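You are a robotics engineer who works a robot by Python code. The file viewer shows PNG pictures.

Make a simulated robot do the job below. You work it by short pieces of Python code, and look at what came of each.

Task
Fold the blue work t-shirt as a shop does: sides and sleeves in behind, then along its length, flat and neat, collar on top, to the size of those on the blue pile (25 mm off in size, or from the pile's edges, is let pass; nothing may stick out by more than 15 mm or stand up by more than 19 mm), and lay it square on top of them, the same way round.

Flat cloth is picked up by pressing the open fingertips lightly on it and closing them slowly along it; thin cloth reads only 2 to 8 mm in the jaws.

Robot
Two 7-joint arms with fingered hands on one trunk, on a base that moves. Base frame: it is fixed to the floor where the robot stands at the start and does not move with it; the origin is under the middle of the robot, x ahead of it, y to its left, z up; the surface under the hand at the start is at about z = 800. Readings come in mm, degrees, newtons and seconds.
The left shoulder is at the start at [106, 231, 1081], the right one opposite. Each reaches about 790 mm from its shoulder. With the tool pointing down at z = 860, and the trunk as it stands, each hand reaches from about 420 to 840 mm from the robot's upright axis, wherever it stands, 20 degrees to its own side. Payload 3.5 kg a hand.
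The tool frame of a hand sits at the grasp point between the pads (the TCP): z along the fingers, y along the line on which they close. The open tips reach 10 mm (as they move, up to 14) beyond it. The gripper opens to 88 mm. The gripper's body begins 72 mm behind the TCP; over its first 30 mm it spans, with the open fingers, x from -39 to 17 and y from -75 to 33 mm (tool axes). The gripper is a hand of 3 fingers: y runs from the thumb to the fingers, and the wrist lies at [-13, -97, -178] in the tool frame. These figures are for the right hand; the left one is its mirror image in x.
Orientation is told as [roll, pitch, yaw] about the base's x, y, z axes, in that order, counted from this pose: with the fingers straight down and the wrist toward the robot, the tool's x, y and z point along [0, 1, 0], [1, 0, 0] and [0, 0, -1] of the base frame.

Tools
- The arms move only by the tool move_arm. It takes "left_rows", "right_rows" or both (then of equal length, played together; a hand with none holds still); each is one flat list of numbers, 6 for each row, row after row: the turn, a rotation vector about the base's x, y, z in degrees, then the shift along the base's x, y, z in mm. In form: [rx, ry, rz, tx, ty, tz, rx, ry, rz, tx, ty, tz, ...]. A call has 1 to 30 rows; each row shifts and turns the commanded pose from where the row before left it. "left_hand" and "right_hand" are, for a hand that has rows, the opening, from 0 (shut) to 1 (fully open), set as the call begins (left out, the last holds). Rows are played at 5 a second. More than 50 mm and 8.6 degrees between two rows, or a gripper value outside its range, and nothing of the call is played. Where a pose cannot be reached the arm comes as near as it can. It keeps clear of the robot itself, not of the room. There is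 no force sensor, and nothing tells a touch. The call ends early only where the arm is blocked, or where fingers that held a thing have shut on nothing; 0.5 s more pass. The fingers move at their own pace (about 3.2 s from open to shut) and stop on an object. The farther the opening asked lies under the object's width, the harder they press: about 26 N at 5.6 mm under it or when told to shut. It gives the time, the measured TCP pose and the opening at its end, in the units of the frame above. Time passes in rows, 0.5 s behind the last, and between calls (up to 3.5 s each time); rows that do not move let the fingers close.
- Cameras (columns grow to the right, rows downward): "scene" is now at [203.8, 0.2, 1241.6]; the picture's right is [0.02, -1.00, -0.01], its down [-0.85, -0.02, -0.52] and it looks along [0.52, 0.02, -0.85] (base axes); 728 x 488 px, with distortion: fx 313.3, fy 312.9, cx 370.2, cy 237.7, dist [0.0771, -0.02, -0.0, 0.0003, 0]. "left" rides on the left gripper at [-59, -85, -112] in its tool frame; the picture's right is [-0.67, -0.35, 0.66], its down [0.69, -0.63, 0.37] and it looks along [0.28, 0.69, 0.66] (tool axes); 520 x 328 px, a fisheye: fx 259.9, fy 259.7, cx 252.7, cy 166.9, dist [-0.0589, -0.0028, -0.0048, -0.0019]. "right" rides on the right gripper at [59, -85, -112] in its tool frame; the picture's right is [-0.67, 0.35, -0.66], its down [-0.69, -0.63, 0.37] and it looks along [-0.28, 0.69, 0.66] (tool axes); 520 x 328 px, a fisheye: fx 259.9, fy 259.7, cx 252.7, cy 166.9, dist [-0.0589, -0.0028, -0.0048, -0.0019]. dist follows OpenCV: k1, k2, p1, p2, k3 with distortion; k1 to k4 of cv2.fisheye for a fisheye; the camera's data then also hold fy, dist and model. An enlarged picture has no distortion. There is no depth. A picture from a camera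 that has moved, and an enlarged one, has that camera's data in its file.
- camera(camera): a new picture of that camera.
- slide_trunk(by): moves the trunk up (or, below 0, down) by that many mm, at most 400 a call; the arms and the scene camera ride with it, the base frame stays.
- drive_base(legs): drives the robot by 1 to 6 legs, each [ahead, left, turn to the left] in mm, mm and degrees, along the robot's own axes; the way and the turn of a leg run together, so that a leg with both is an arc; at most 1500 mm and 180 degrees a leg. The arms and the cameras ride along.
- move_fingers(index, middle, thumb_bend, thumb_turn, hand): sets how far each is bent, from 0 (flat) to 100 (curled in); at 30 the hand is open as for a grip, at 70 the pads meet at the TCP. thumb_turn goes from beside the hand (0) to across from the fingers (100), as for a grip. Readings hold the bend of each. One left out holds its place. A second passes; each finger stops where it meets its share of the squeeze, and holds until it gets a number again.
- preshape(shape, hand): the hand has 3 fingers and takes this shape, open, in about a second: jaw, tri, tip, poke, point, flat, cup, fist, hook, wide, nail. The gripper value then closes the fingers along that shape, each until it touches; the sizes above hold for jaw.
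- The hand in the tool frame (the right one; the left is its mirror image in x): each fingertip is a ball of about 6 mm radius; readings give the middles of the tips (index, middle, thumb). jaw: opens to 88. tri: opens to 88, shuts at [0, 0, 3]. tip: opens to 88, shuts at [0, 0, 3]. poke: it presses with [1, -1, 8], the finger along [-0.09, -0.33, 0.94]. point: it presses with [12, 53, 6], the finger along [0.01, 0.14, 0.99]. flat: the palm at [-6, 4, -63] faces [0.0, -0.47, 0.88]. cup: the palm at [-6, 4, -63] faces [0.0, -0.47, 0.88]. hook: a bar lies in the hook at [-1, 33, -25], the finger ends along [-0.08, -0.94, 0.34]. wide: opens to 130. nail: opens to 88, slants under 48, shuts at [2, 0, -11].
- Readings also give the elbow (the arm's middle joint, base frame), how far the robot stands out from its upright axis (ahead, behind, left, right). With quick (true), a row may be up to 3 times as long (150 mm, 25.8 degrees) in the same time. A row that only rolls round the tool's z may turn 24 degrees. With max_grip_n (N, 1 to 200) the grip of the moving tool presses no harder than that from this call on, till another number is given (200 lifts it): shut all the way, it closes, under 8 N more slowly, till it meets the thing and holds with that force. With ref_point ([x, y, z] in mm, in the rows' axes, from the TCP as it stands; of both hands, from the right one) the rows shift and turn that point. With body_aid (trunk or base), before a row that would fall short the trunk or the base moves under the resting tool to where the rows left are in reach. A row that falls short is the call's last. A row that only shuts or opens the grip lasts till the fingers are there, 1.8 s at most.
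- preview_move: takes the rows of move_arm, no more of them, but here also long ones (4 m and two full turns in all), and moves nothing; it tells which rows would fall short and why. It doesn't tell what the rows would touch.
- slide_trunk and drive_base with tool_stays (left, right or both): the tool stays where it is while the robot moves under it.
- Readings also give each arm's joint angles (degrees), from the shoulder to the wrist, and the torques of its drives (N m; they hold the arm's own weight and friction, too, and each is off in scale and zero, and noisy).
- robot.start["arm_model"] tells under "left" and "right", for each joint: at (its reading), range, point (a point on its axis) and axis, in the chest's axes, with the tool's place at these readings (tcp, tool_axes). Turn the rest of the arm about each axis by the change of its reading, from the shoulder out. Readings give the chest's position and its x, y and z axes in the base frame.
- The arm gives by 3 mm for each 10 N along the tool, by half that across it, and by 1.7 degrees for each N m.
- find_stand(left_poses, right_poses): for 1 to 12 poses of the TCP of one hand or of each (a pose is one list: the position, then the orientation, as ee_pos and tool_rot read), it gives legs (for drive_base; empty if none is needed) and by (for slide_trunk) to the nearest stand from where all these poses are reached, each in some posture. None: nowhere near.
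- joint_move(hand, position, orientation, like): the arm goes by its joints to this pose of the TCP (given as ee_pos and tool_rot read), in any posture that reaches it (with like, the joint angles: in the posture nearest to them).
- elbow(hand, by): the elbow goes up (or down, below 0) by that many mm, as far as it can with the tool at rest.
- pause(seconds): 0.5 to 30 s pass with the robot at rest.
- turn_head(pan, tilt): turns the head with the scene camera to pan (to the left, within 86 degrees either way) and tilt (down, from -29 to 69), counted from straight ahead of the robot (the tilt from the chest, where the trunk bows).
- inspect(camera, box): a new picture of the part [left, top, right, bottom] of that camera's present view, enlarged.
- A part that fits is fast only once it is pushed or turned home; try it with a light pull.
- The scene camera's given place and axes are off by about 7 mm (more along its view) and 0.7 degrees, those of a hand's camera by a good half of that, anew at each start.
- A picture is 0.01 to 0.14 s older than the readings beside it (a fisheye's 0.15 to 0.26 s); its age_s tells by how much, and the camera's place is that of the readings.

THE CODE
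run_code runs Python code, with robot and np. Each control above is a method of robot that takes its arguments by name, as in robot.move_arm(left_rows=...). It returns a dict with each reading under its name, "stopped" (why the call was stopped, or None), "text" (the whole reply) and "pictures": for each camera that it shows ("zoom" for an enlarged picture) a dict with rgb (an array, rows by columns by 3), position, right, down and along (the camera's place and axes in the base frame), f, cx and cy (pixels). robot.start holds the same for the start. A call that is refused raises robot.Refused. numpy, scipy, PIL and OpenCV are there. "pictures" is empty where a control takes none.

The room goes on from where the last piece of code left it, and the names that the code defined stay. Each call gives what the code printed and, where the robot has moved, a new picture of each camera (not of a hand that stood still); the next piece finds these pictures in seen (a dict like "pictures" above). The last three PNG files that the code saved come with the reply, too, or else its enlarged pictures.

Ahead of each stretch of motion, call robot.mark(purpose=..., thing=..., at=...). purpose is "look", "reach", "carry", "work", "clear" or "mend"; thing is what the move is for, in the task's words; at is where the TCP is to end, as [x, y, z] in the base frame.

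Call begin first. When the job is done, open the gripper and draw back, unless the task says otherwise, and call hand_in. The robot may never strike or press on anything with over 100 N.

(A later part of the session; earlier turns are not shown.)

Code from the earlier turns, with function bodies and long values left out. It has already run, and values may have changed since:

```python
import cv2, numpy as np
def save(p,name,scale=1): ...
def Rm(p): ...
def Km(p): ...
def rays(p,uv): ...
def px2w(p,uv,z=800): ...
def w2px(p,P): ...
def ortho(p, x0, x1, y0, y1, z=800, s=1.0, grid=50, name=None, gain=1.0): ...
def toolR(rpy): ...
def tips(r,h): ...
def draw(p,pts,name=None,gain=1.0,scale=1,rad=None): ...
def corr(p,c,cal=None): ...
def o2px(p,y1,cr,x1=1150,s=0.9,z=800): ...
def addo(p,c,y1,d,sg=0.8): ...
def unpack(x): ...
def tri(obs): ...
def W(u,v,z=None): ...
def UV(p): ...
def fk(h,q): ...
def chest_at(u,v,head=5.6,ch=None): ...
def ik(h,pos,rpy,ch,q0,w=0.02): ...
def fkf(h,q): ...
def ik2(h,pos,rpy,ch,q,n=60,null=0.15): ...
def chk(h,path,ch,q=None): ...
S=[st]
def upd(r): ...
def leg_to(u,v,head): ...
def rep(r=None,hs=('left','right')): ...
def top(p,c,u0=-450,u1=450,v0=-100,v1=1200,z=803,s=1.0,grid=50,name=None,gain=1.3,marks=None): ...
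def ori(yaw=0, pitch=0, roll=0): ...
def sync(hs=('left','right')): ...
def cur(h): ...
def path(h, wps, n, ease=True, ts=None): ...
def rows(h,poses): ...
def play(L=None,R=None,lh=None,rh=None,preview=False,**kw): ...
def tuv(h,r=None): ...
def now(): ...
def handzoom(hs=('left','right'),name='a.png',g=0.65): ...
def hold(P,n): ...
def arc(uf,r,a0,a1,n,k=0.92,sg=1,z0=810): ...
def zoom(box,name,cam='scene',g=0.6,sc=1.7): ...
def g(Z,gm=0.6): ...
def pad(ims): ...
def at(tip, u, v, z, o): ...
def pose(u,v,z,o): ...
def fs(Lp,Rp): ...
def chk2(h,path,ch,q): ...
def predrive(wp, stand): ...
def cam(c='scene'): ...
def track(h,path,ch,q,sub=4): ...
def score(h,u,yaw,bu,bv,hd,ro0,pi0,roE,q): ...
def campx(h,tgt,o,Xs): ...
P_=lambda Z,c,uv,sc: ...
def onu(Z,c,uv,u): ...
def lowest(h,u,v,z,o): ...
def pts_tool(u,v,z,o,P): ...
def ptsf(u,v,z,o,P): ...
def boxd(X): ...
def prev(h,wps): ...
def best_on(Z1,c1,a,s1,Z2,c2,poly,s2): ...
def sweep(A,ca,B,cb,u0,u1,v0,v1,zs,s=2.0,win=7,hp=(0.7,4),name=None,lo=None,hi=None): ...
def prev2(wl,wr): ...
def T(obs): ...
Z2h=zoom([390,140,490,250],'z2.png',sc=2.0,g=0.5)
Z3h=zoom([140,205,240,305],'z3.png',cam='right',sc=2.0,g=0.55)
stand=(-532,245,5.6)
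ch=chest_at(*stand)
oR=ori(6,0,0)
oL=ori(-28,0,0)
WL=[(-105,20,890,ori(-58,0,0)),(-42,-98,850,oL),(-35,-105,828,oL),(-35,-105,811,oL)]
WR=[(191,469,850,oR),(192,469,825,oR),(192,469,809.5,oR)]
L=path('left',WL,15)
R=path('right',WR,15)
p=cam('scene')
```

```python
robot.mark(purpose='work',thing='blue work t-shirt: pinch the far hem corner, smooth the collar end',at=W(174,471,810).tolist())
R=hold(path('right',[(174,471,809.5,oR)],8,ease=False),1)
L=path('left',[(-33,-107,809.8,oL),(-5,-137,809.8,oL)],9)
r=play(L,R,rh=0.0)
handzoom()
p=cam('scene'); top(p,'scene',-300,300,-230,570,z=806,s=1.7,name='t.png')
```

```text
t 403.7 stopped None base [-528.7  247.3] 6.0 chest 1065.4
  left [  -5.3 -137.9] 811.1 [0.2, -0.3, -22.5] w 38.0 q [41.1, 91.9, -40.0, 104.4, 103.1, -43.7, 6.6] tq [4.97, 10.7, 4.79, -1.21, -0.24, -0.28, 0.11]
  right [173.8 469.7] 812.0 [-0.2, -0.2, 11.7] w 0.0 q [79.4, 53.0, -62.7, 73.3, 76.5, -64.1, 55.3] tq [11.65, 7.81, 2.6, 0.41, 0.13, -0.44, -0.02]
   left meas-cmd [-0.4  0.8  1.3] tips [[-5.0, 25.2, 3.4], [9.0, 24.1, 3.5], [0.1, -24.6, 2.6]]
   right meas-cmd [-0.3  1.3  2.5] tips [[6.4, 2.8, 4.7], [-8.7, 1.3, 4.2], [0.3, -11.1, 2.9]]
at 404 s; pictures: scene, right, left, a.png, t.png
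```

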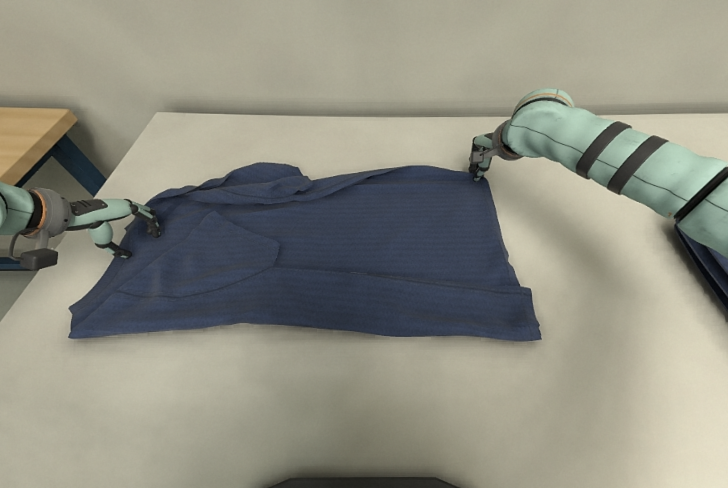

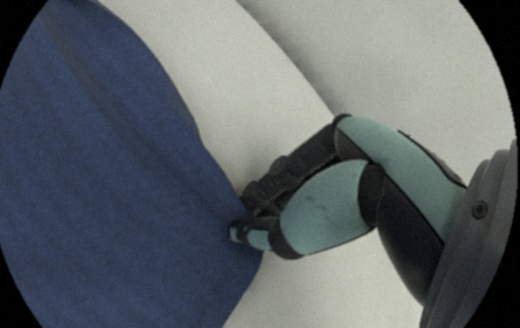

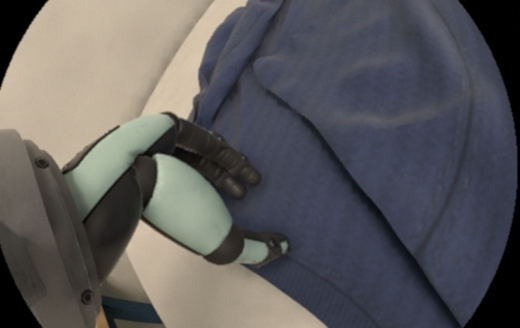

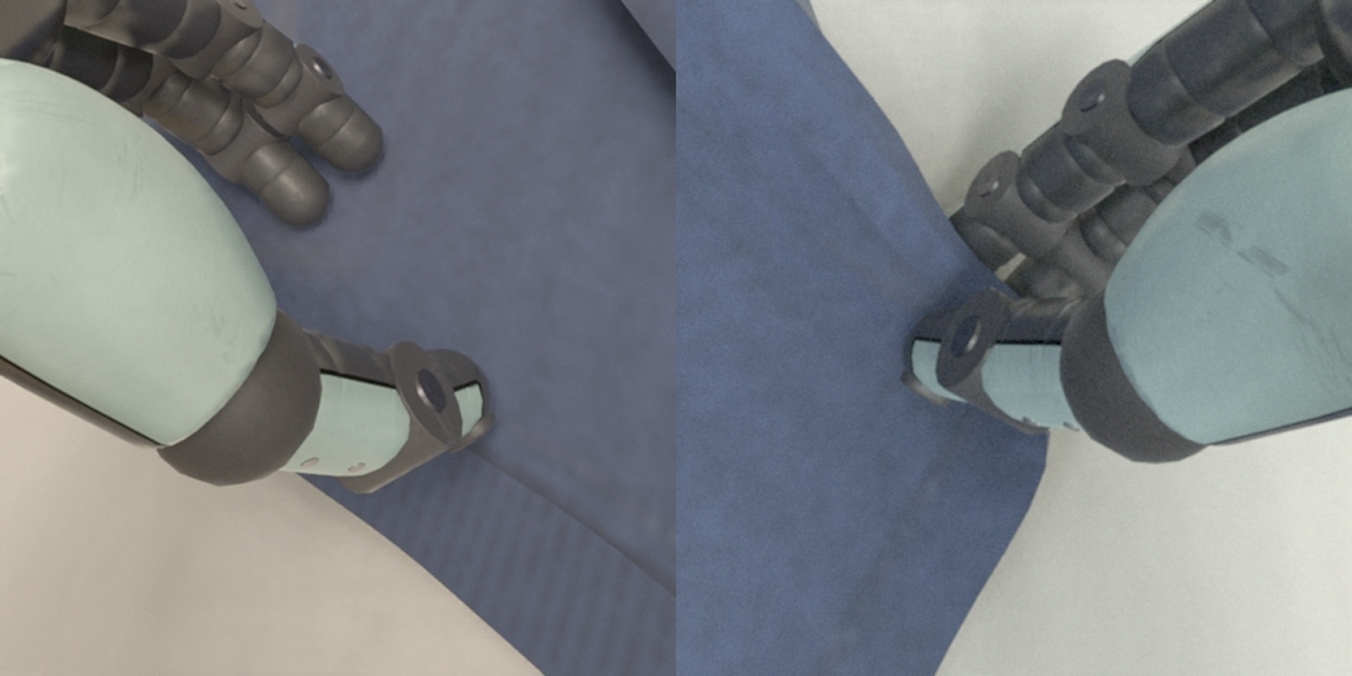

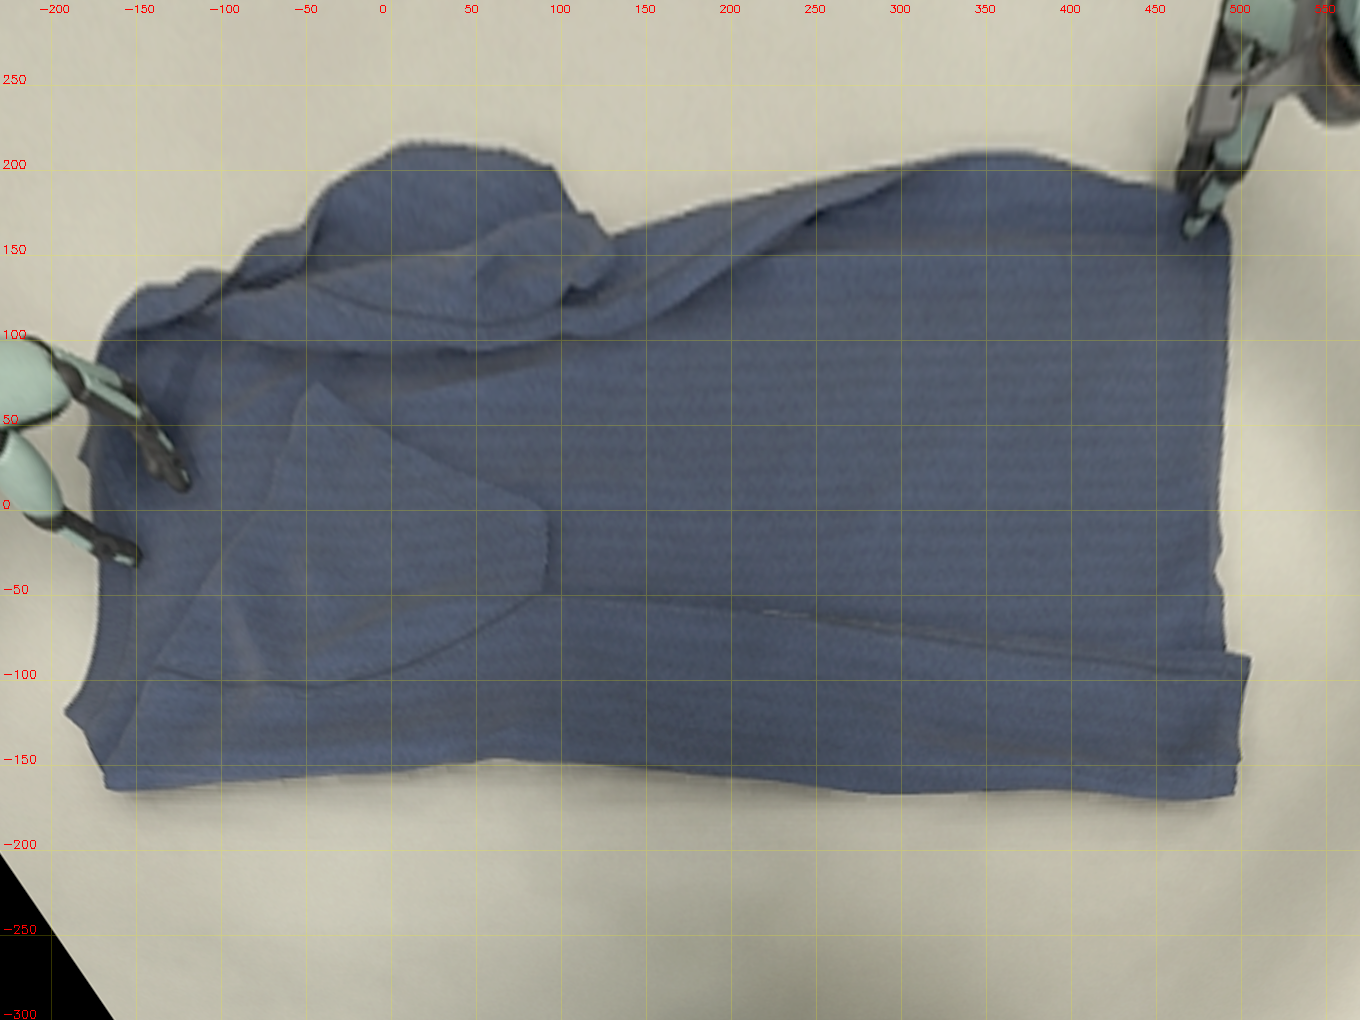

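```python
robot.mark(purpose='reach',thing='far sleeve of the blue work t-shirt',at=W(185,30,865).tolist())
WL=[(0,-132,840,oL),(90,-50,885,ori(-22,0,0)),(188,25,868,ori(-15,0,0))]
r=play(path('left',WL,11),None,lh=0.43)
ZfL=zoom([230,150,410,328],'z1.png',cam='left',sc=2.0)
ZfS=zoom([150,140,340,230],'z2.png',sc=2.0)
```

```text
t 406.9 stopped None base [-528.7  247.3] 6.0 chest 1065.2
  left [188.1  24.4] 868.0 [0.1, 0.0, -9.4] w 37.5 q [81.0, 50.0, -51.3, 67.7, 85.2, -72.0, 38.5] tq [14.01, 6.36, 6.23, 1.23, 0.03, 0.39, 0.16]
   left meas-cmd [0.1 0.6 0. ] tips [[-5.0, 24.9, 2.8], [9.2, 24.4, 3.8], [0.1, -24.6, 2.6]]
at 407 s; pictures: scene, left, z1.png, z2.png
```

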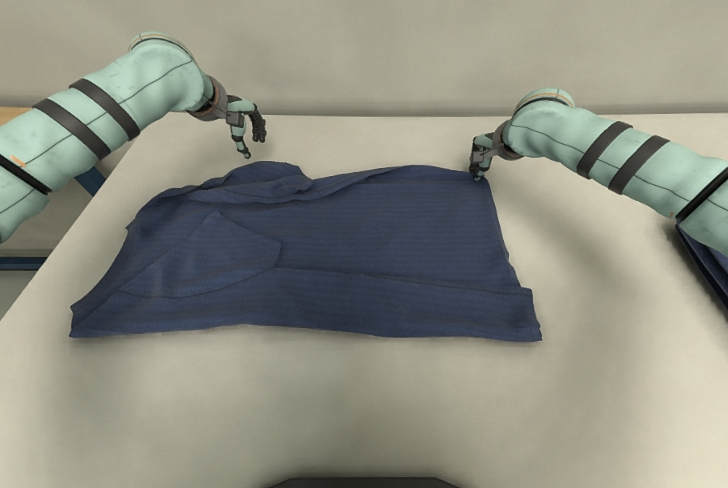

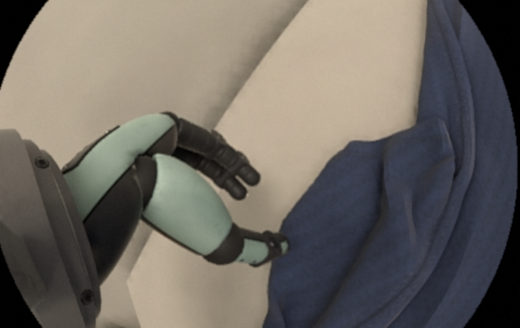

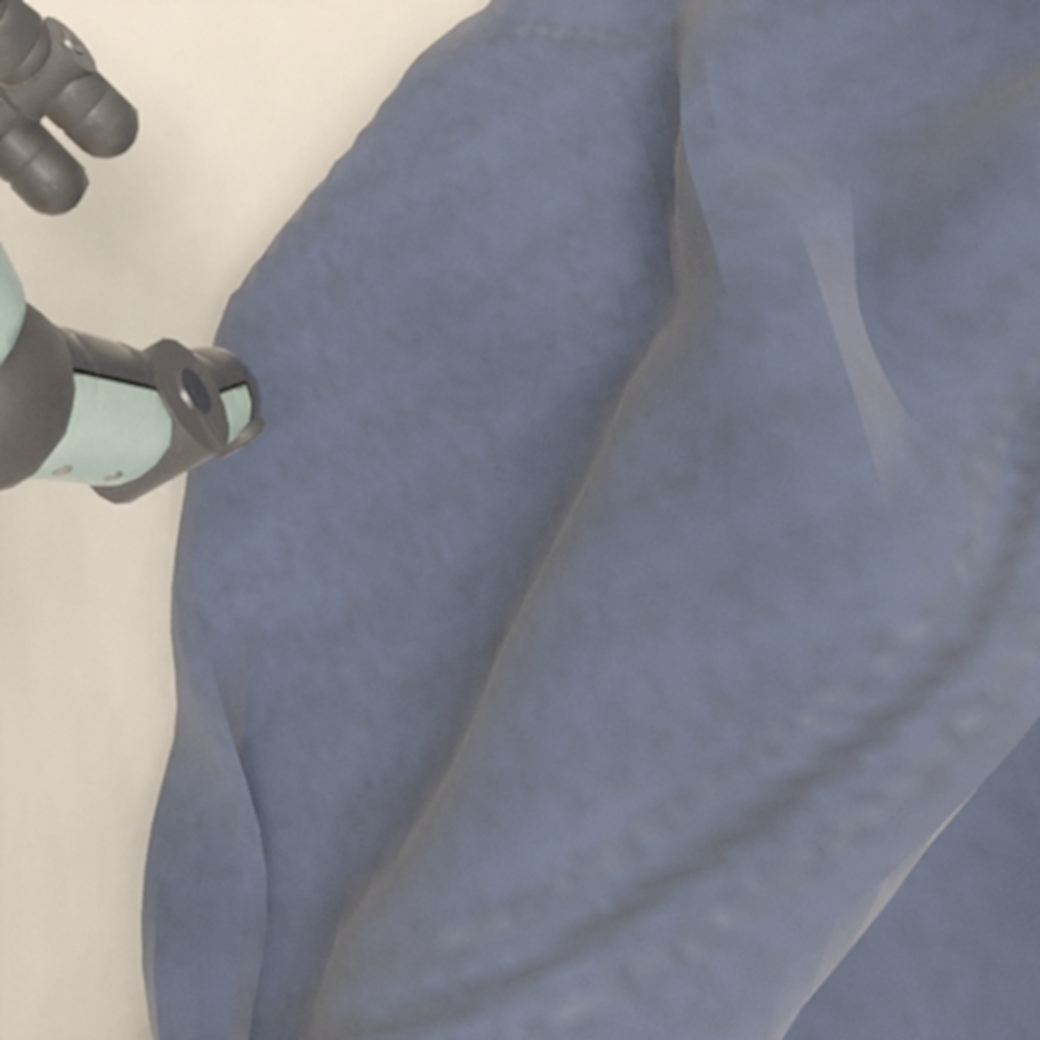

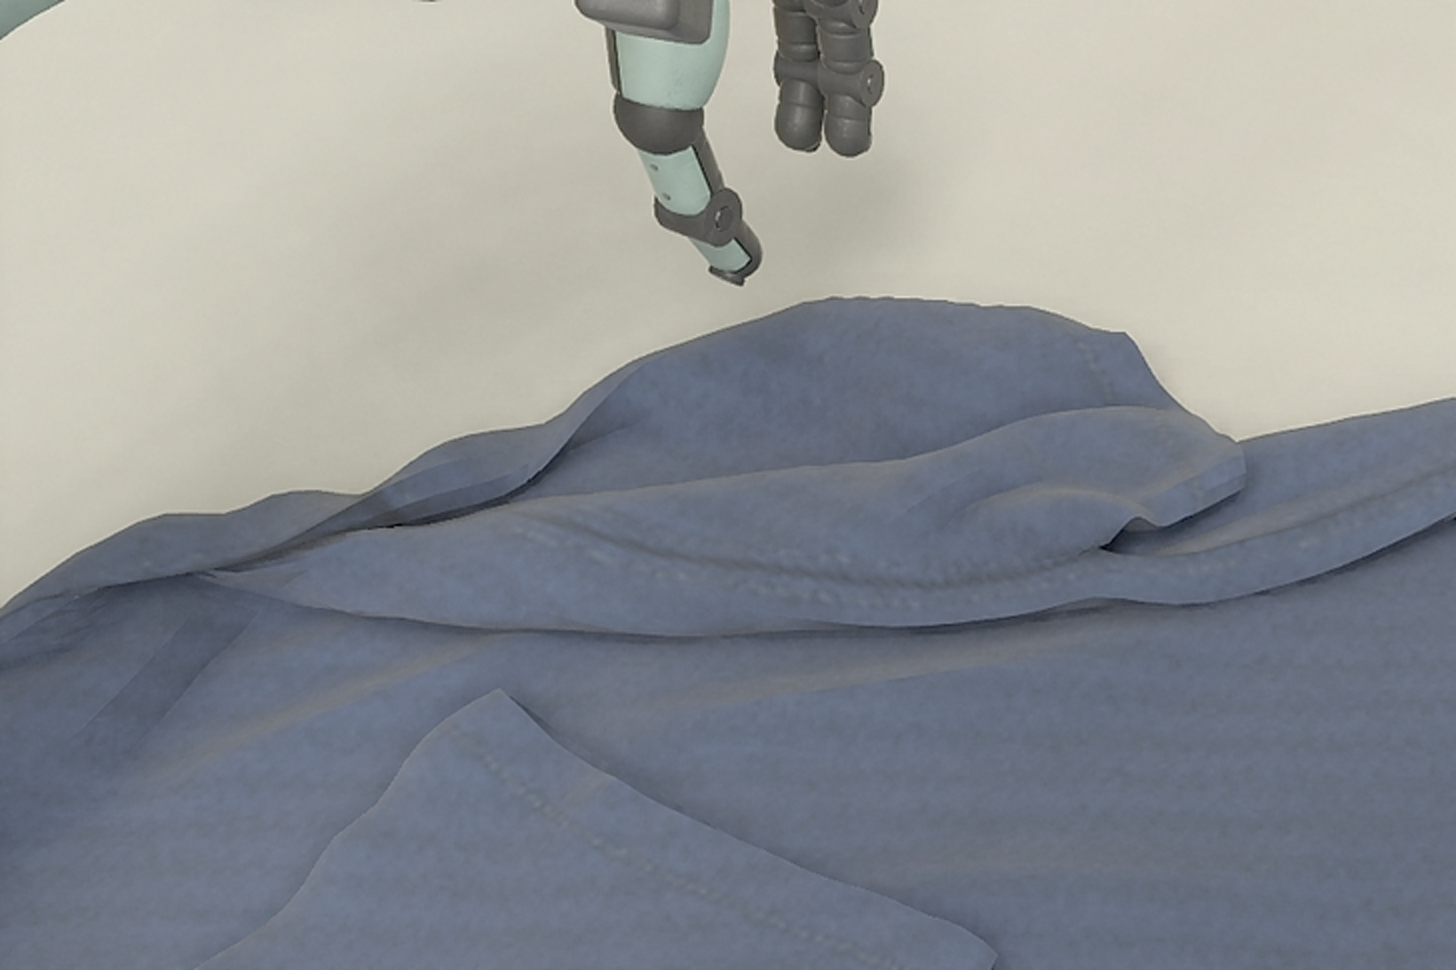

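```python
ZfL2=zoom([260,90,480,310],'z1.png',cam='left',sc=2.0)
T([P_(ZfL,'left',(232,293),2),P_(ZfS,'scene',(833,297),2)])
T([P_(ZfL,'left',(412,62),2),P_(ZfS,'scene',(1030,307),2)])
Zm,Q=sweep(ZfS,'scene',ZfL2,'left',80,230,-70,140,np.arange(801,846,1.0),name='b.png')
```

```text
[209.2  17.3] 814.6 [0.3, 0.3]
[202.5  73.3] 818.1 [0.8, 0.8]
at 407 s; pictures: z1.png, b.png
```

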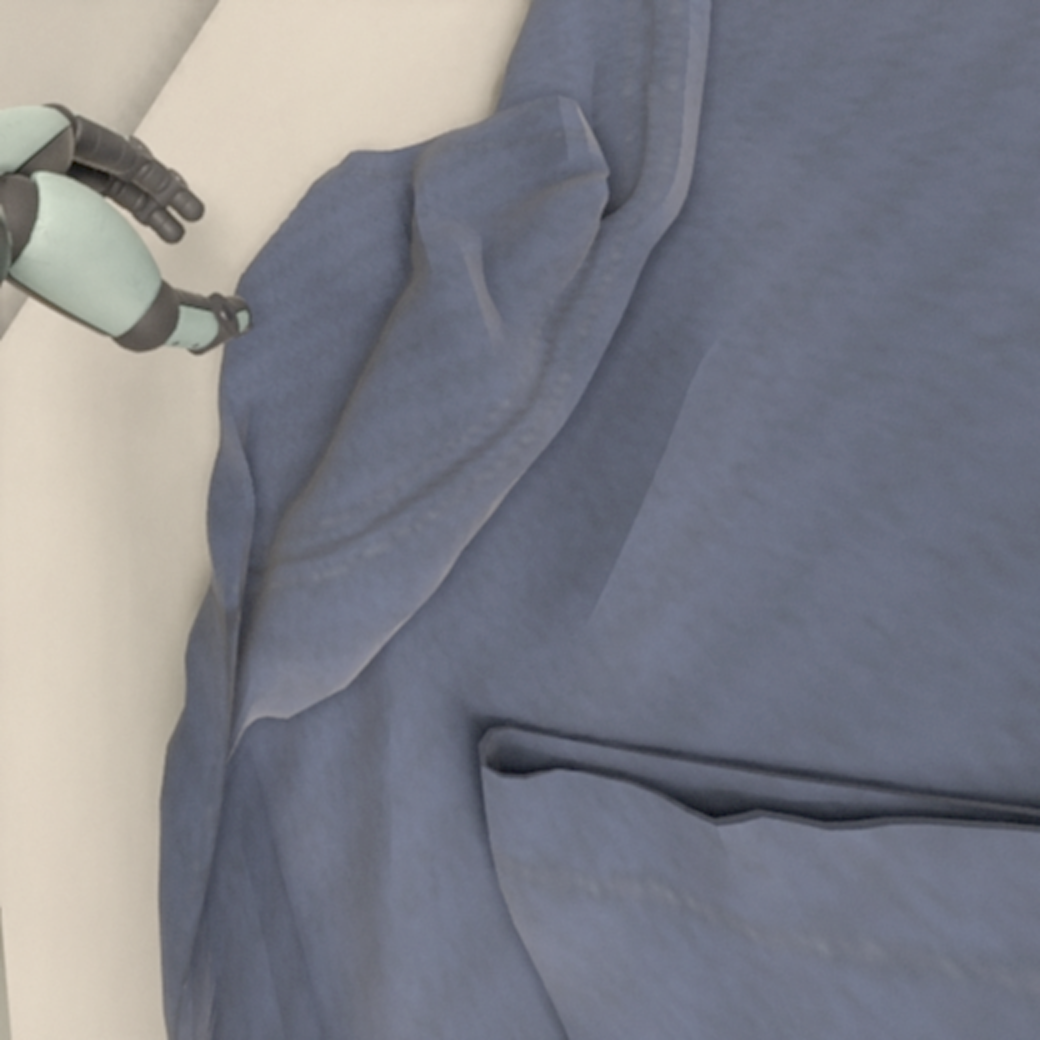

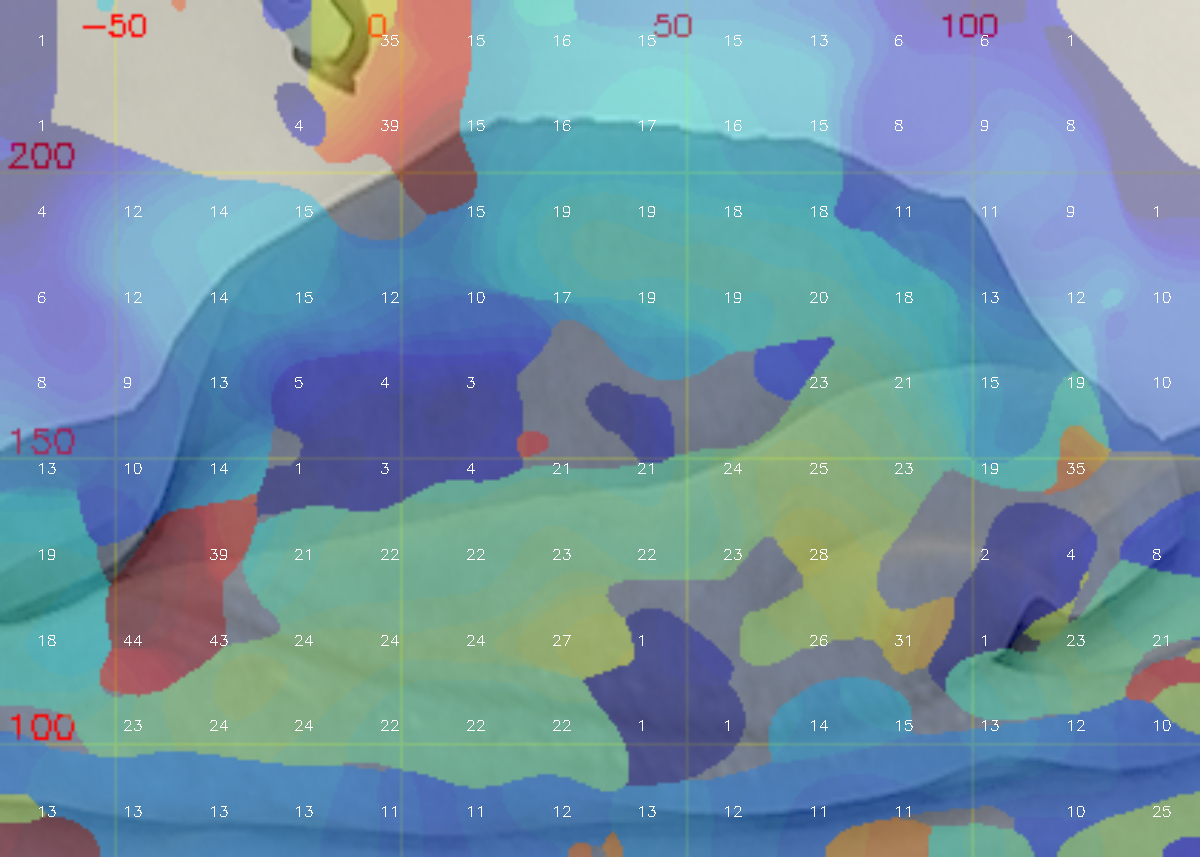

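```python
oL=ori(-7,0,0)
robot.mark(purpose='reach',thing='far sleeve of the blue work t-shirt',at=W(186,52,811).tolist())
r=play(path('left',[(204,54,835,oL),(204,54,810.5,oL)],6),None)
r=play(hold(path('left',[(186,52,810.5,oL)],8,ease=False),1),None,lh=0.0)
robot.mark(purpose='work',thing='far side and sleeve: lift and draw out the pleat',at=W(215,45,880).tolist())
L=path('left',[(192,50,840,oL),(215,45,880,oL)],5); R=path('right',[(176,471,825,oR),(178,472,845,oR)],5)
r=play(L,R)
handzoom()
ZfS=zoom([130,110,540,260],'z2.png',sc=2.0)
```

```text
t 408.8 stopped None base [-528.7  247.3] 6.0 chest 1065.4
  left [204.   53.2] 812.6 [-0.1, -0.2, -1.4] w 37.8 q [80.2, 41.6, -54.8, 60.4, 73.9, -67.1, 48.4] tq [12.31, 4.03, 4.22, 0.47, 0.2, -0.08, 0.05]
   left meas-cmd [-0.1  0.8  2.1] tips [[-5.0, 24.9, 2.8], [9.2, 24.4, 3.8], [-0.4, -24.9, 0.9]]
t 411.1 stopped None base [-528.7  247.3] 6.0 chest 1065.4
  left [186.   51.9] 813.1 [-0.1, -0.3, -1.4] w 0.0 q [78.1, 44.9, -54.8, 68.1, 73.1, -69.1, 53.3] tq [11.7, 4.59, 4.34, 0.76, 0.39, -0.1, 0.1]
   left meas-cmd [0.  0.1 2.6] tips [[-4.9, 4.1, 4.2], [9.5, 1.3, 5.1], [0.4, -8.2, 2.6]]
t 412.6 stopped None base [-528.7  247.3] 6.0 chest 1065.2
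  left [215.5  44.2] 880.0 [-0.1, -0.1, -1.4] w 0.0 q [86.0, 43.2, -51.9, 58.5, 80.5, -74.6, 46.4] tq [15.02, 5.41, 5.62, 1.4, -0.04, 0.4, 0.17]
  right [178.2 472.2] 845.4 [-0.2, -0.1, 11.6] w 0.0 q [82.2, 54.5, -61.4, 74.1, 80.4, -68.2, 55.2] tq [15.47, 8.43, 4.21, 0.44, -0.25, 0.19, 0.01]
   left meas-cmd [0.4 0.8 0. ] tips [[-6.0, 3.6, 4.5], [10.6, 0.0, 3.7], [0.3, -6.7, 2.6]]
   right meas-cmd [ 0.2 -0.2  0.4] tips [[4.6, 1.9, 3.4], [-10.8, 1.3, 4.2], [0.0, -8.8, 3.0]]
at 414 s; pictures: scene, right, left, a.png, z2.png
```

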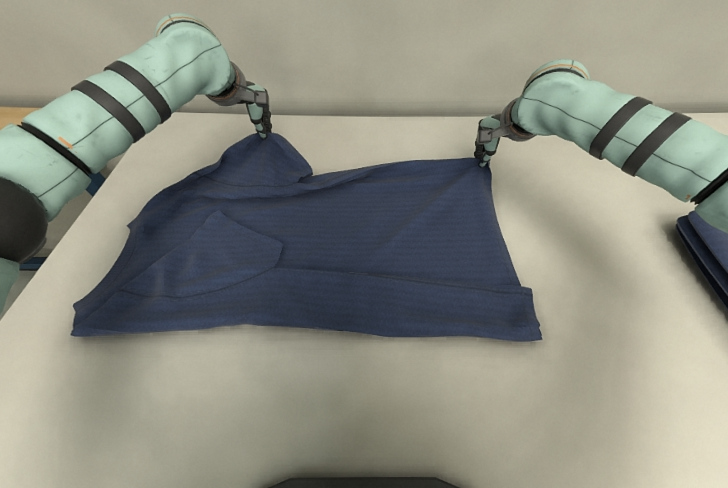

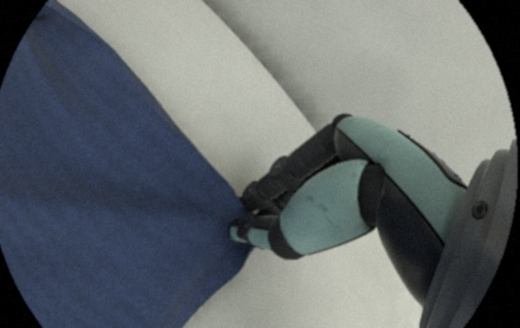

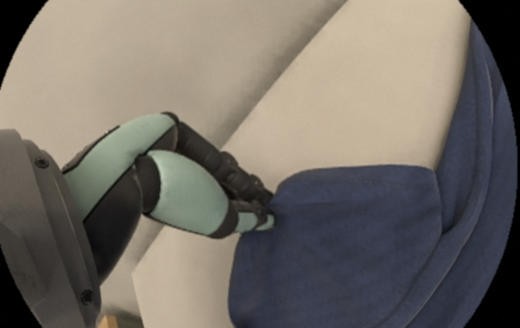

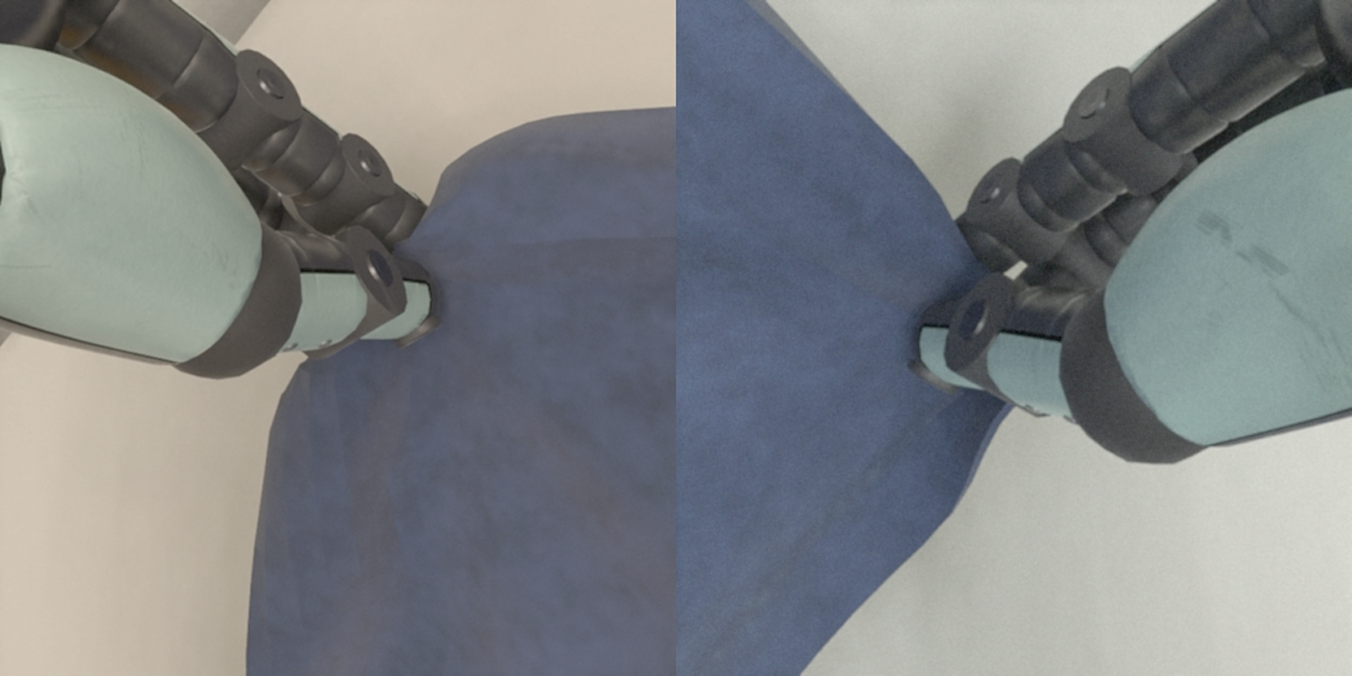

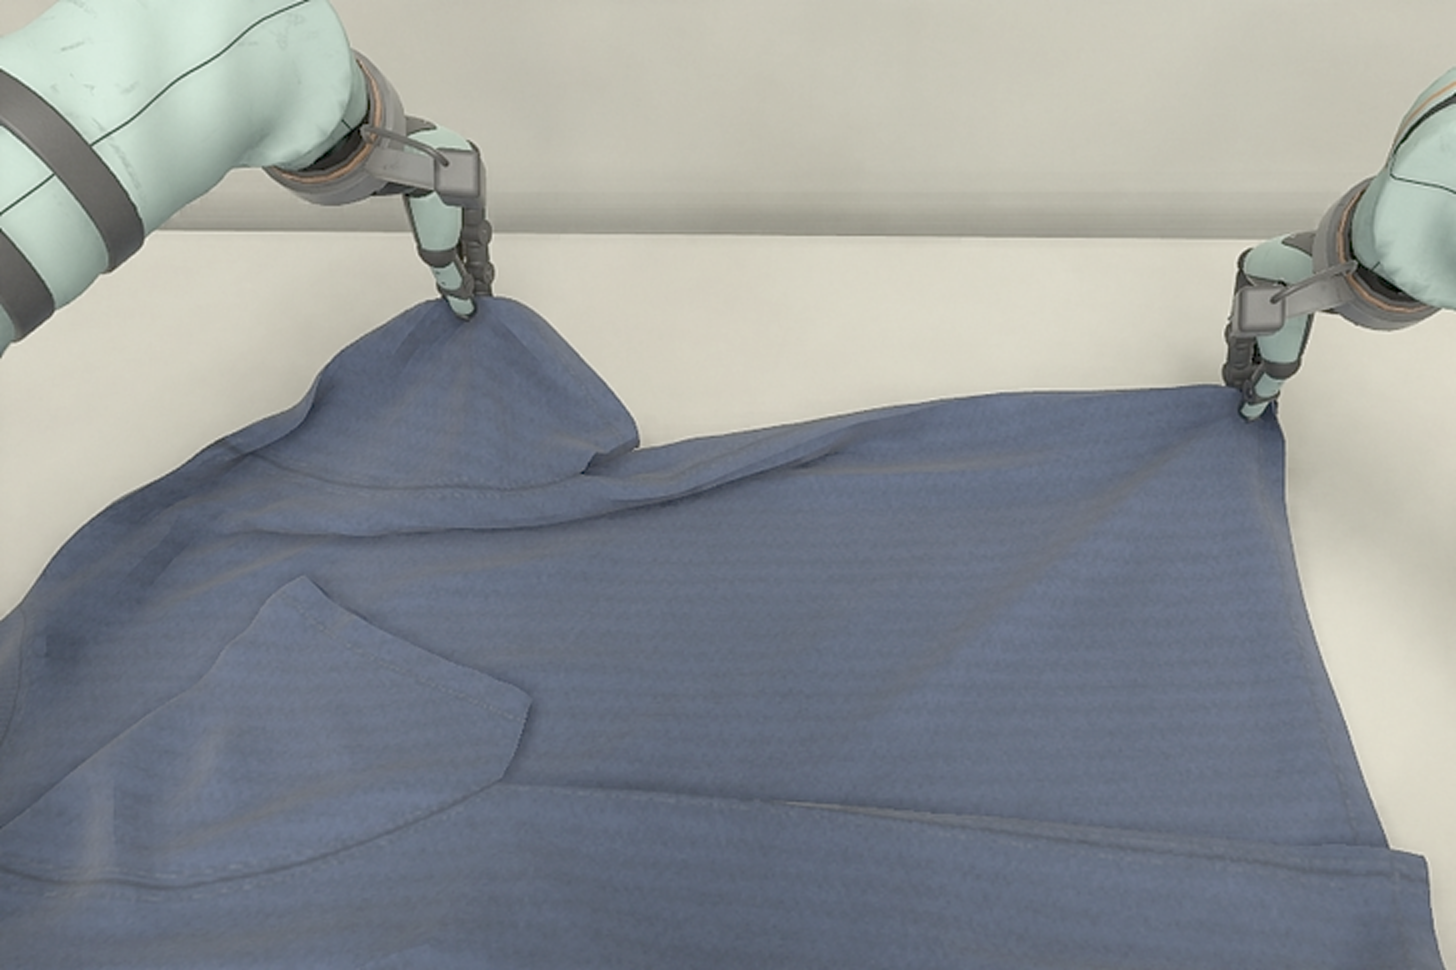

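```python
L=path('left',[(222,30,905,oL),(205,22,940,ori(-7,-4,0))],6); R=path('right',[(172,474,858,oR),(160,476,872,ori(6,-4,0))],6)
r=play(L,R)
p=cam('scene'); top(p,'scene',-300,300,-230,570,z=806,s=1.7,name='t.png')
ZfS=zoom([110,80,540,300],'z2.png',sc=2.0)
```

```text
t 417.1 stopped None base [-528.7  247.3] 6.0 chest 1065.9
  left [204.8  21.7] 939.0 [0.6, -3.9, -1.5] w 0.0 q [87.9, 51.1, -51.5, 67.7, 83.2, -77.6, 49.7] tq [14.34, 5.99, 6.28, 1.08, 0.02, 0.2, 0.17]
  right [159.9 476.1] 872.1 [-0.6, -3.9, 11.6] w 0.0 q [82.0, 60.7, -61.6, 84.7, 77.4, -68.3, 61.7] tq [14.1, 7.63, 4.46, 0.14, -0.21, 0.16, 0.0]
   left meas-cmd [-0.3  0.3 -1. ] tips [[-6.0, 3.6, 4.5], [10.6, 0.0, 3.7], [0.3, -6.7, 2.6]]
   right meas-cmd [-0.1 -0.1  0.1] tips [[4.6, 1.9, 3.4], [-10.8, 1.3, 4.2], [0.0, -8.8, 3.0]]
at 417 s; pictures: scene, right, left, t.png, z2.png
```

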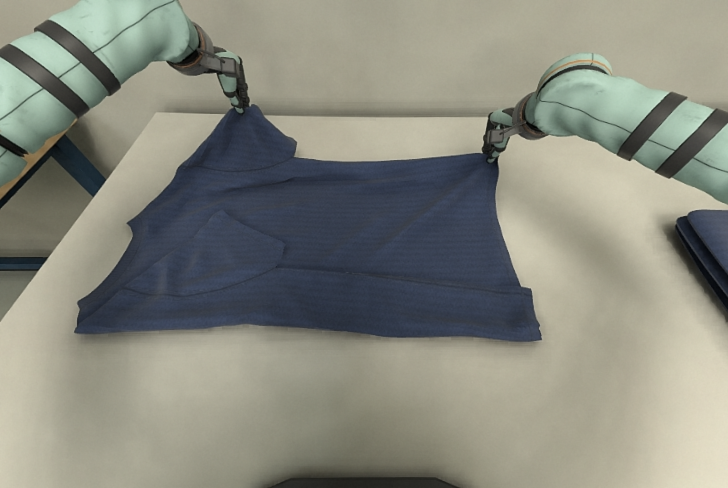

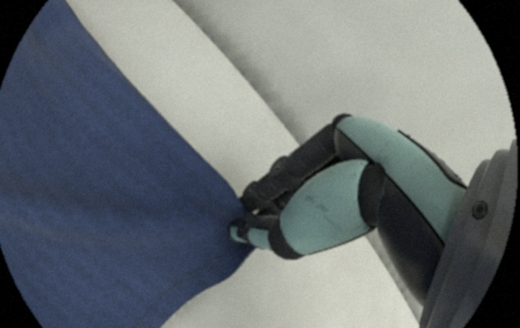

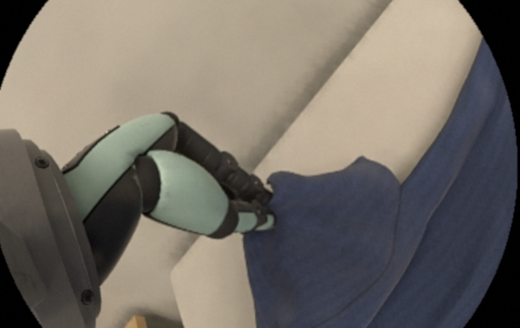

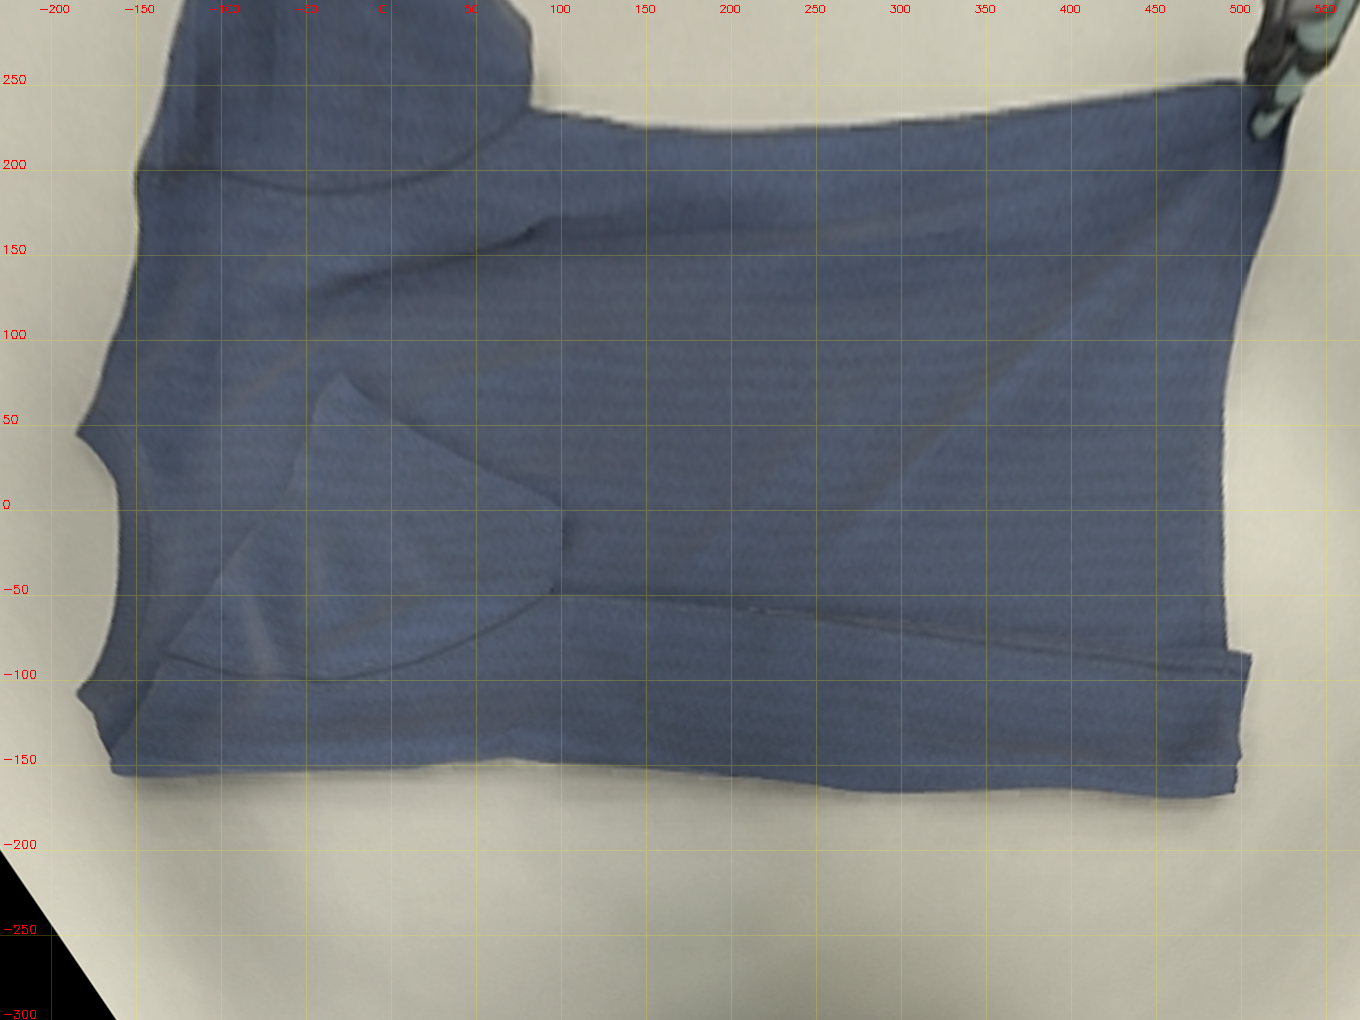

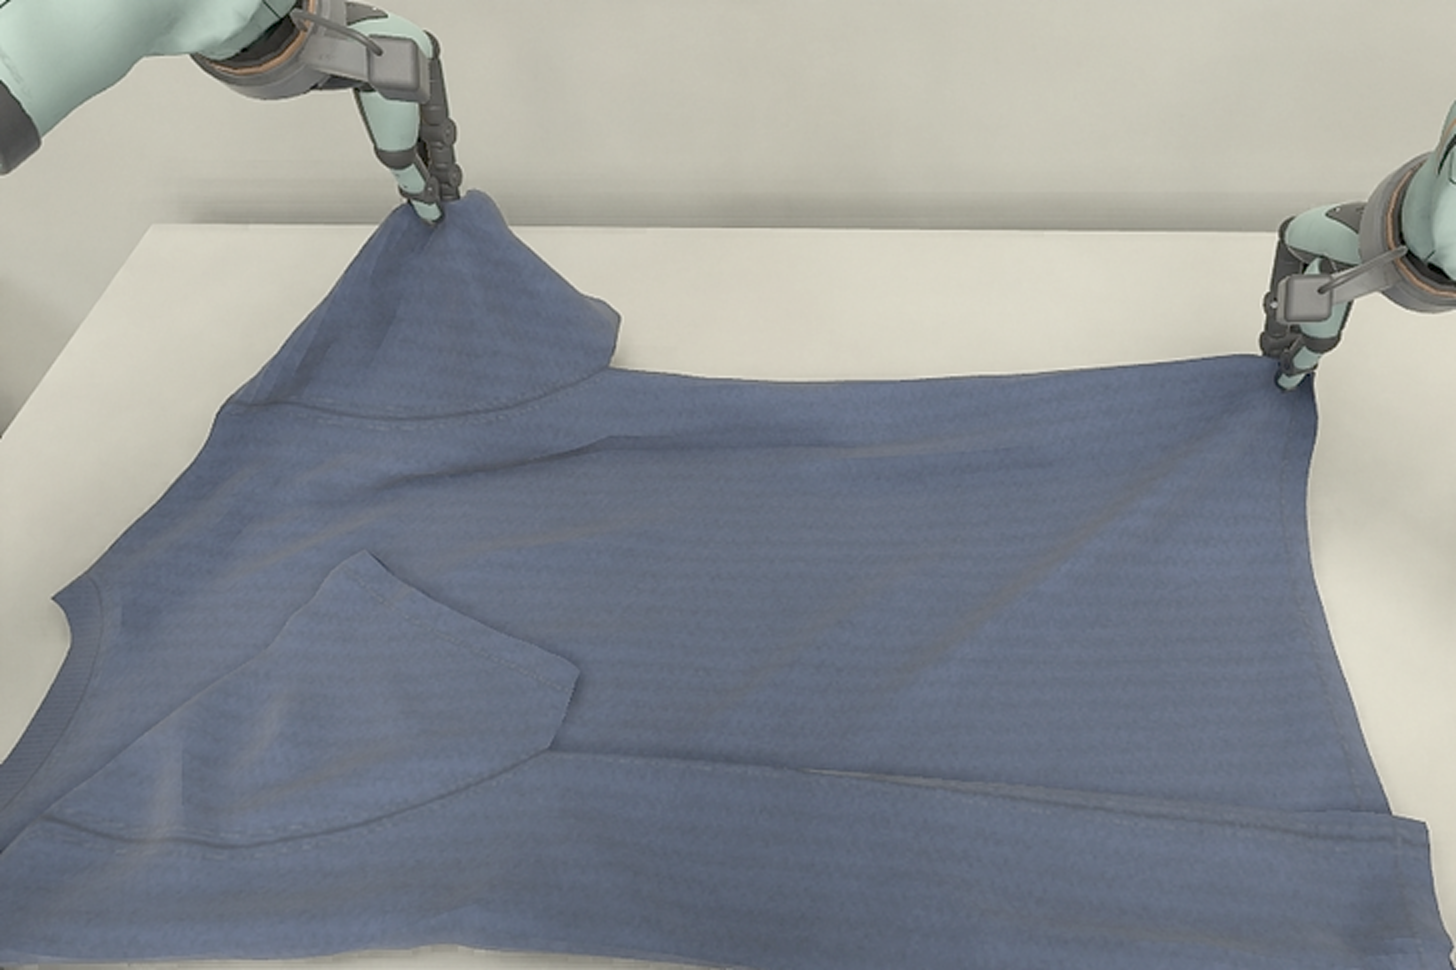

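```python
WL=[(125,24,952,ori(-7,-8,0)),(45,27,928,ori(-7,-12,0)),(-12,28,872,ori(-7,-14,0)),(-28,28,835,ori(-7,-14,0))]
WR=[(115,477,876,ori(5,-10,0)),(76,478,865,ori(4,-17,0)),(52,479,843,ori(3,-22,0)),(45,479,828,ori(3,-24,0))]
ts=[0.3,0.6,0.85,1]
L=path('left',WL,16,ts=ts); R=path('right',WR,16,ts=ts)
play(L,R,preview=True)
print(lowest('left',*WL[-1])); print(lowest('right',*WR[-1]))
ch=chest_at(-528.7,247.3,6.0)
q=chk2('left',WL,ch,S[0]['left_joint angles']); q=chk2('right',WR,ch,S[0]['right_joint angles'])
```

```text
left_rows 16 max step 25.4 1.1
right_rows 16 max step 11.0 1.9
every row is in reach
left fingertips at the last pose, as now bent (base frame): [[615.0, 34.0, 832.0], [611.0, 50.0, 832.0], [604.0, 40.0, 831.0]]
right fingertips at the last pose, as now bent (base frame): [[730.0, -396.0, 825.0], [732.0, -411.0, 826.0], [720.0, -403.0, 822.0]]
{'cam': [-144.0, 76.0, 922.0], 'wrist': [-163.0, 3.0, 985.0], 'heel': [-120.0, 36.0, 886.0], 'heel2': [-113.0, -20.0, 888.0]}
{'cam': [-81.0, 425.0, 895.0], 'wrist': [-115.0, 497.0, 951.0], 'heel': [-54.0, 466.0, 863.0], 'heel2': [-51.0, 522.0, 864.0]}
  left 125 24 952 [ 83.6  66.3 -54.3  97.   81.2 -78.2  67.6] err 0.0 elb [-202.1 -192.8] 1070 mg 47
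  left 45 27 928 [ 75.6  76.9 -53.9 120.9  71.4 -78.2  84.2] err 0.0 elb [-248.5 -233.1] 1071 mg 23
  left -12 28 872 [ 56.4  76.6 -45.4 133.7  57.5 -82.2  92.6] err 0.0 elb [-281.3 -250.4] 1023 mg 10
  left -28 28 835 [ 42.3  69.5 -36.8 134.8  50.6 -85.1  88.9] err 0.0 elb [-302.4 -246.9] 966 mg 9
  right 115 477 876 [ 73.9  67.2 -56.6 102.5  66.1 -70.9  75.5] err 0.0 elb [-212.3  702. ] 1036 mg 42
  right 76 478 865 [ 60.4  69.  -47.4 115.9  52.2 -74.6  85. ] err 0.0 elb [-245.1  723.3] 1003 mg 28
  right 52 479 843 [ 44.4  62.8 -35.2 121.8  40.  -78.   84.4] err 0.0 elb [-277.9  723.4] 943 mg 22
  right 45 479 828 [ 35.7  55.2 -27.4 122.5  33.9 -77.9  77.5] err 0.0 elb [-300.6  709.2] 897 mg 21
at 417 s; pictures: scene
```

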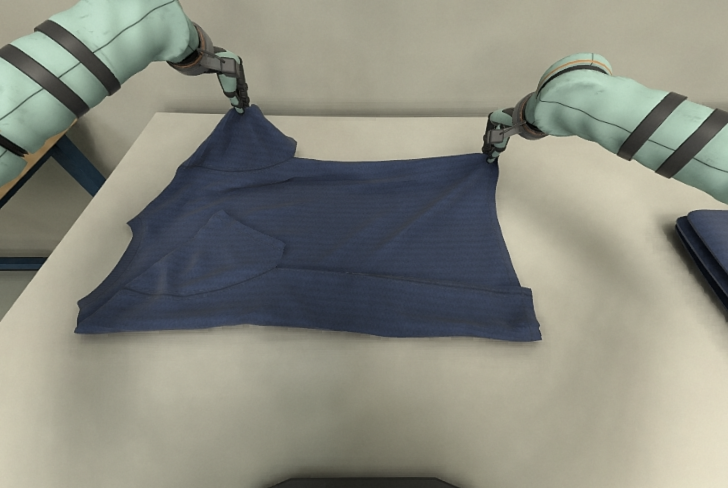

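```python
WL=[(125,24,952,ori(-7,-6,0)),(45,27,928,ori(-7,-8,0)),(-12,28,872,ori(-7,-9,0)),(-26,28,838,ori(-7,-9,0))]
WR=[(115,477,876,ori(5,-7,0)),(76,478,865,ori(4,-10,0)),(53,479,845,ori(3,-13,0)),(47,479,830,ori(3,-14,0))]
q=chk2('right',WR,ch,S[0]['right_joint angles'])
L=path('left',WL,16,ts=ts); R=path('right',WR,16,ts=ts)
robot.mark(purpose='work',thing='far side and sleeve: fold in over the back',at=W(-26,28,838).tolist())
r=play(L,R)
print(UV(np.array(r['right_elbow'])),r['right_elbow'][2])
p=cam('scene'); top(p,'scene',-300,300,-230,570,z=808,s=1.7,name='t.png')
ZfS=zoom([60,130,560,350],'z2.png',sc=2.0)
```

```text
right 115 477 876 [ 76.1  66.8 -57.9 100.4  70.9 -72.   73.7] err 0.0 elb [-207.6  698.2] 1042 mg 44
  right 76 478 865 [ 68.2  70.4 -53.6 112.2  63.3 -75.   82.8] err 0.0 elb [-232.5  718.6] 1028 mg 32
  right 53 479 845 [ 57.5  69.2 -46.6 118.5  54.8 -77.9  87. ] err 0.0 elb [-252.6  726.9] 996 mg 26
  right 47 479 830 [ 50.5  65.6 -40.8 119.3  50.7 -79.4  85. ] err 0.0 elb [-263.8  724.6] 966 mg 25
t 420.9 stopped None base [-528.7  247.3] 6.0 chest 1064.5
  left [-26.8  26.8] 837.7 [1.2, -8.7, -1.6] w 0.0 q [58.6, 77.1, -52.3, 133.6, 58.1, -81.0, 94.8] tq [7.87, 6.05, 5.95, 0.82, -0.28, 0.07, 0.15]
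  right [ 46.9 478.1] 830.2 [-1.0, -13.8, 8.9] w 0.0 q [66.1, 74.4, -61.5, 120.1, 49.2, -71.1, 94.7] tq [10.2, 8.06, 4.18, 0.48, -0.36, -0.02, 0.0]
   left meas-cmd [-1.   1.1 -0.3] tips [[-6.0, 3.6, 4.5], [10.6, 0.0, 3.7], [0.3, -6.7, 2.6]]
   right meas-cmd [-0.2  0.9  0.2] tips [[4.6, 1.9, 3.4], [-10.8, 1.3, 4.2], [0.0, -8.8, 3.0]]
[-253.7  727.7] 1031.0
at 423 s; pictures: scene, right, left, t.png, z2.png
```

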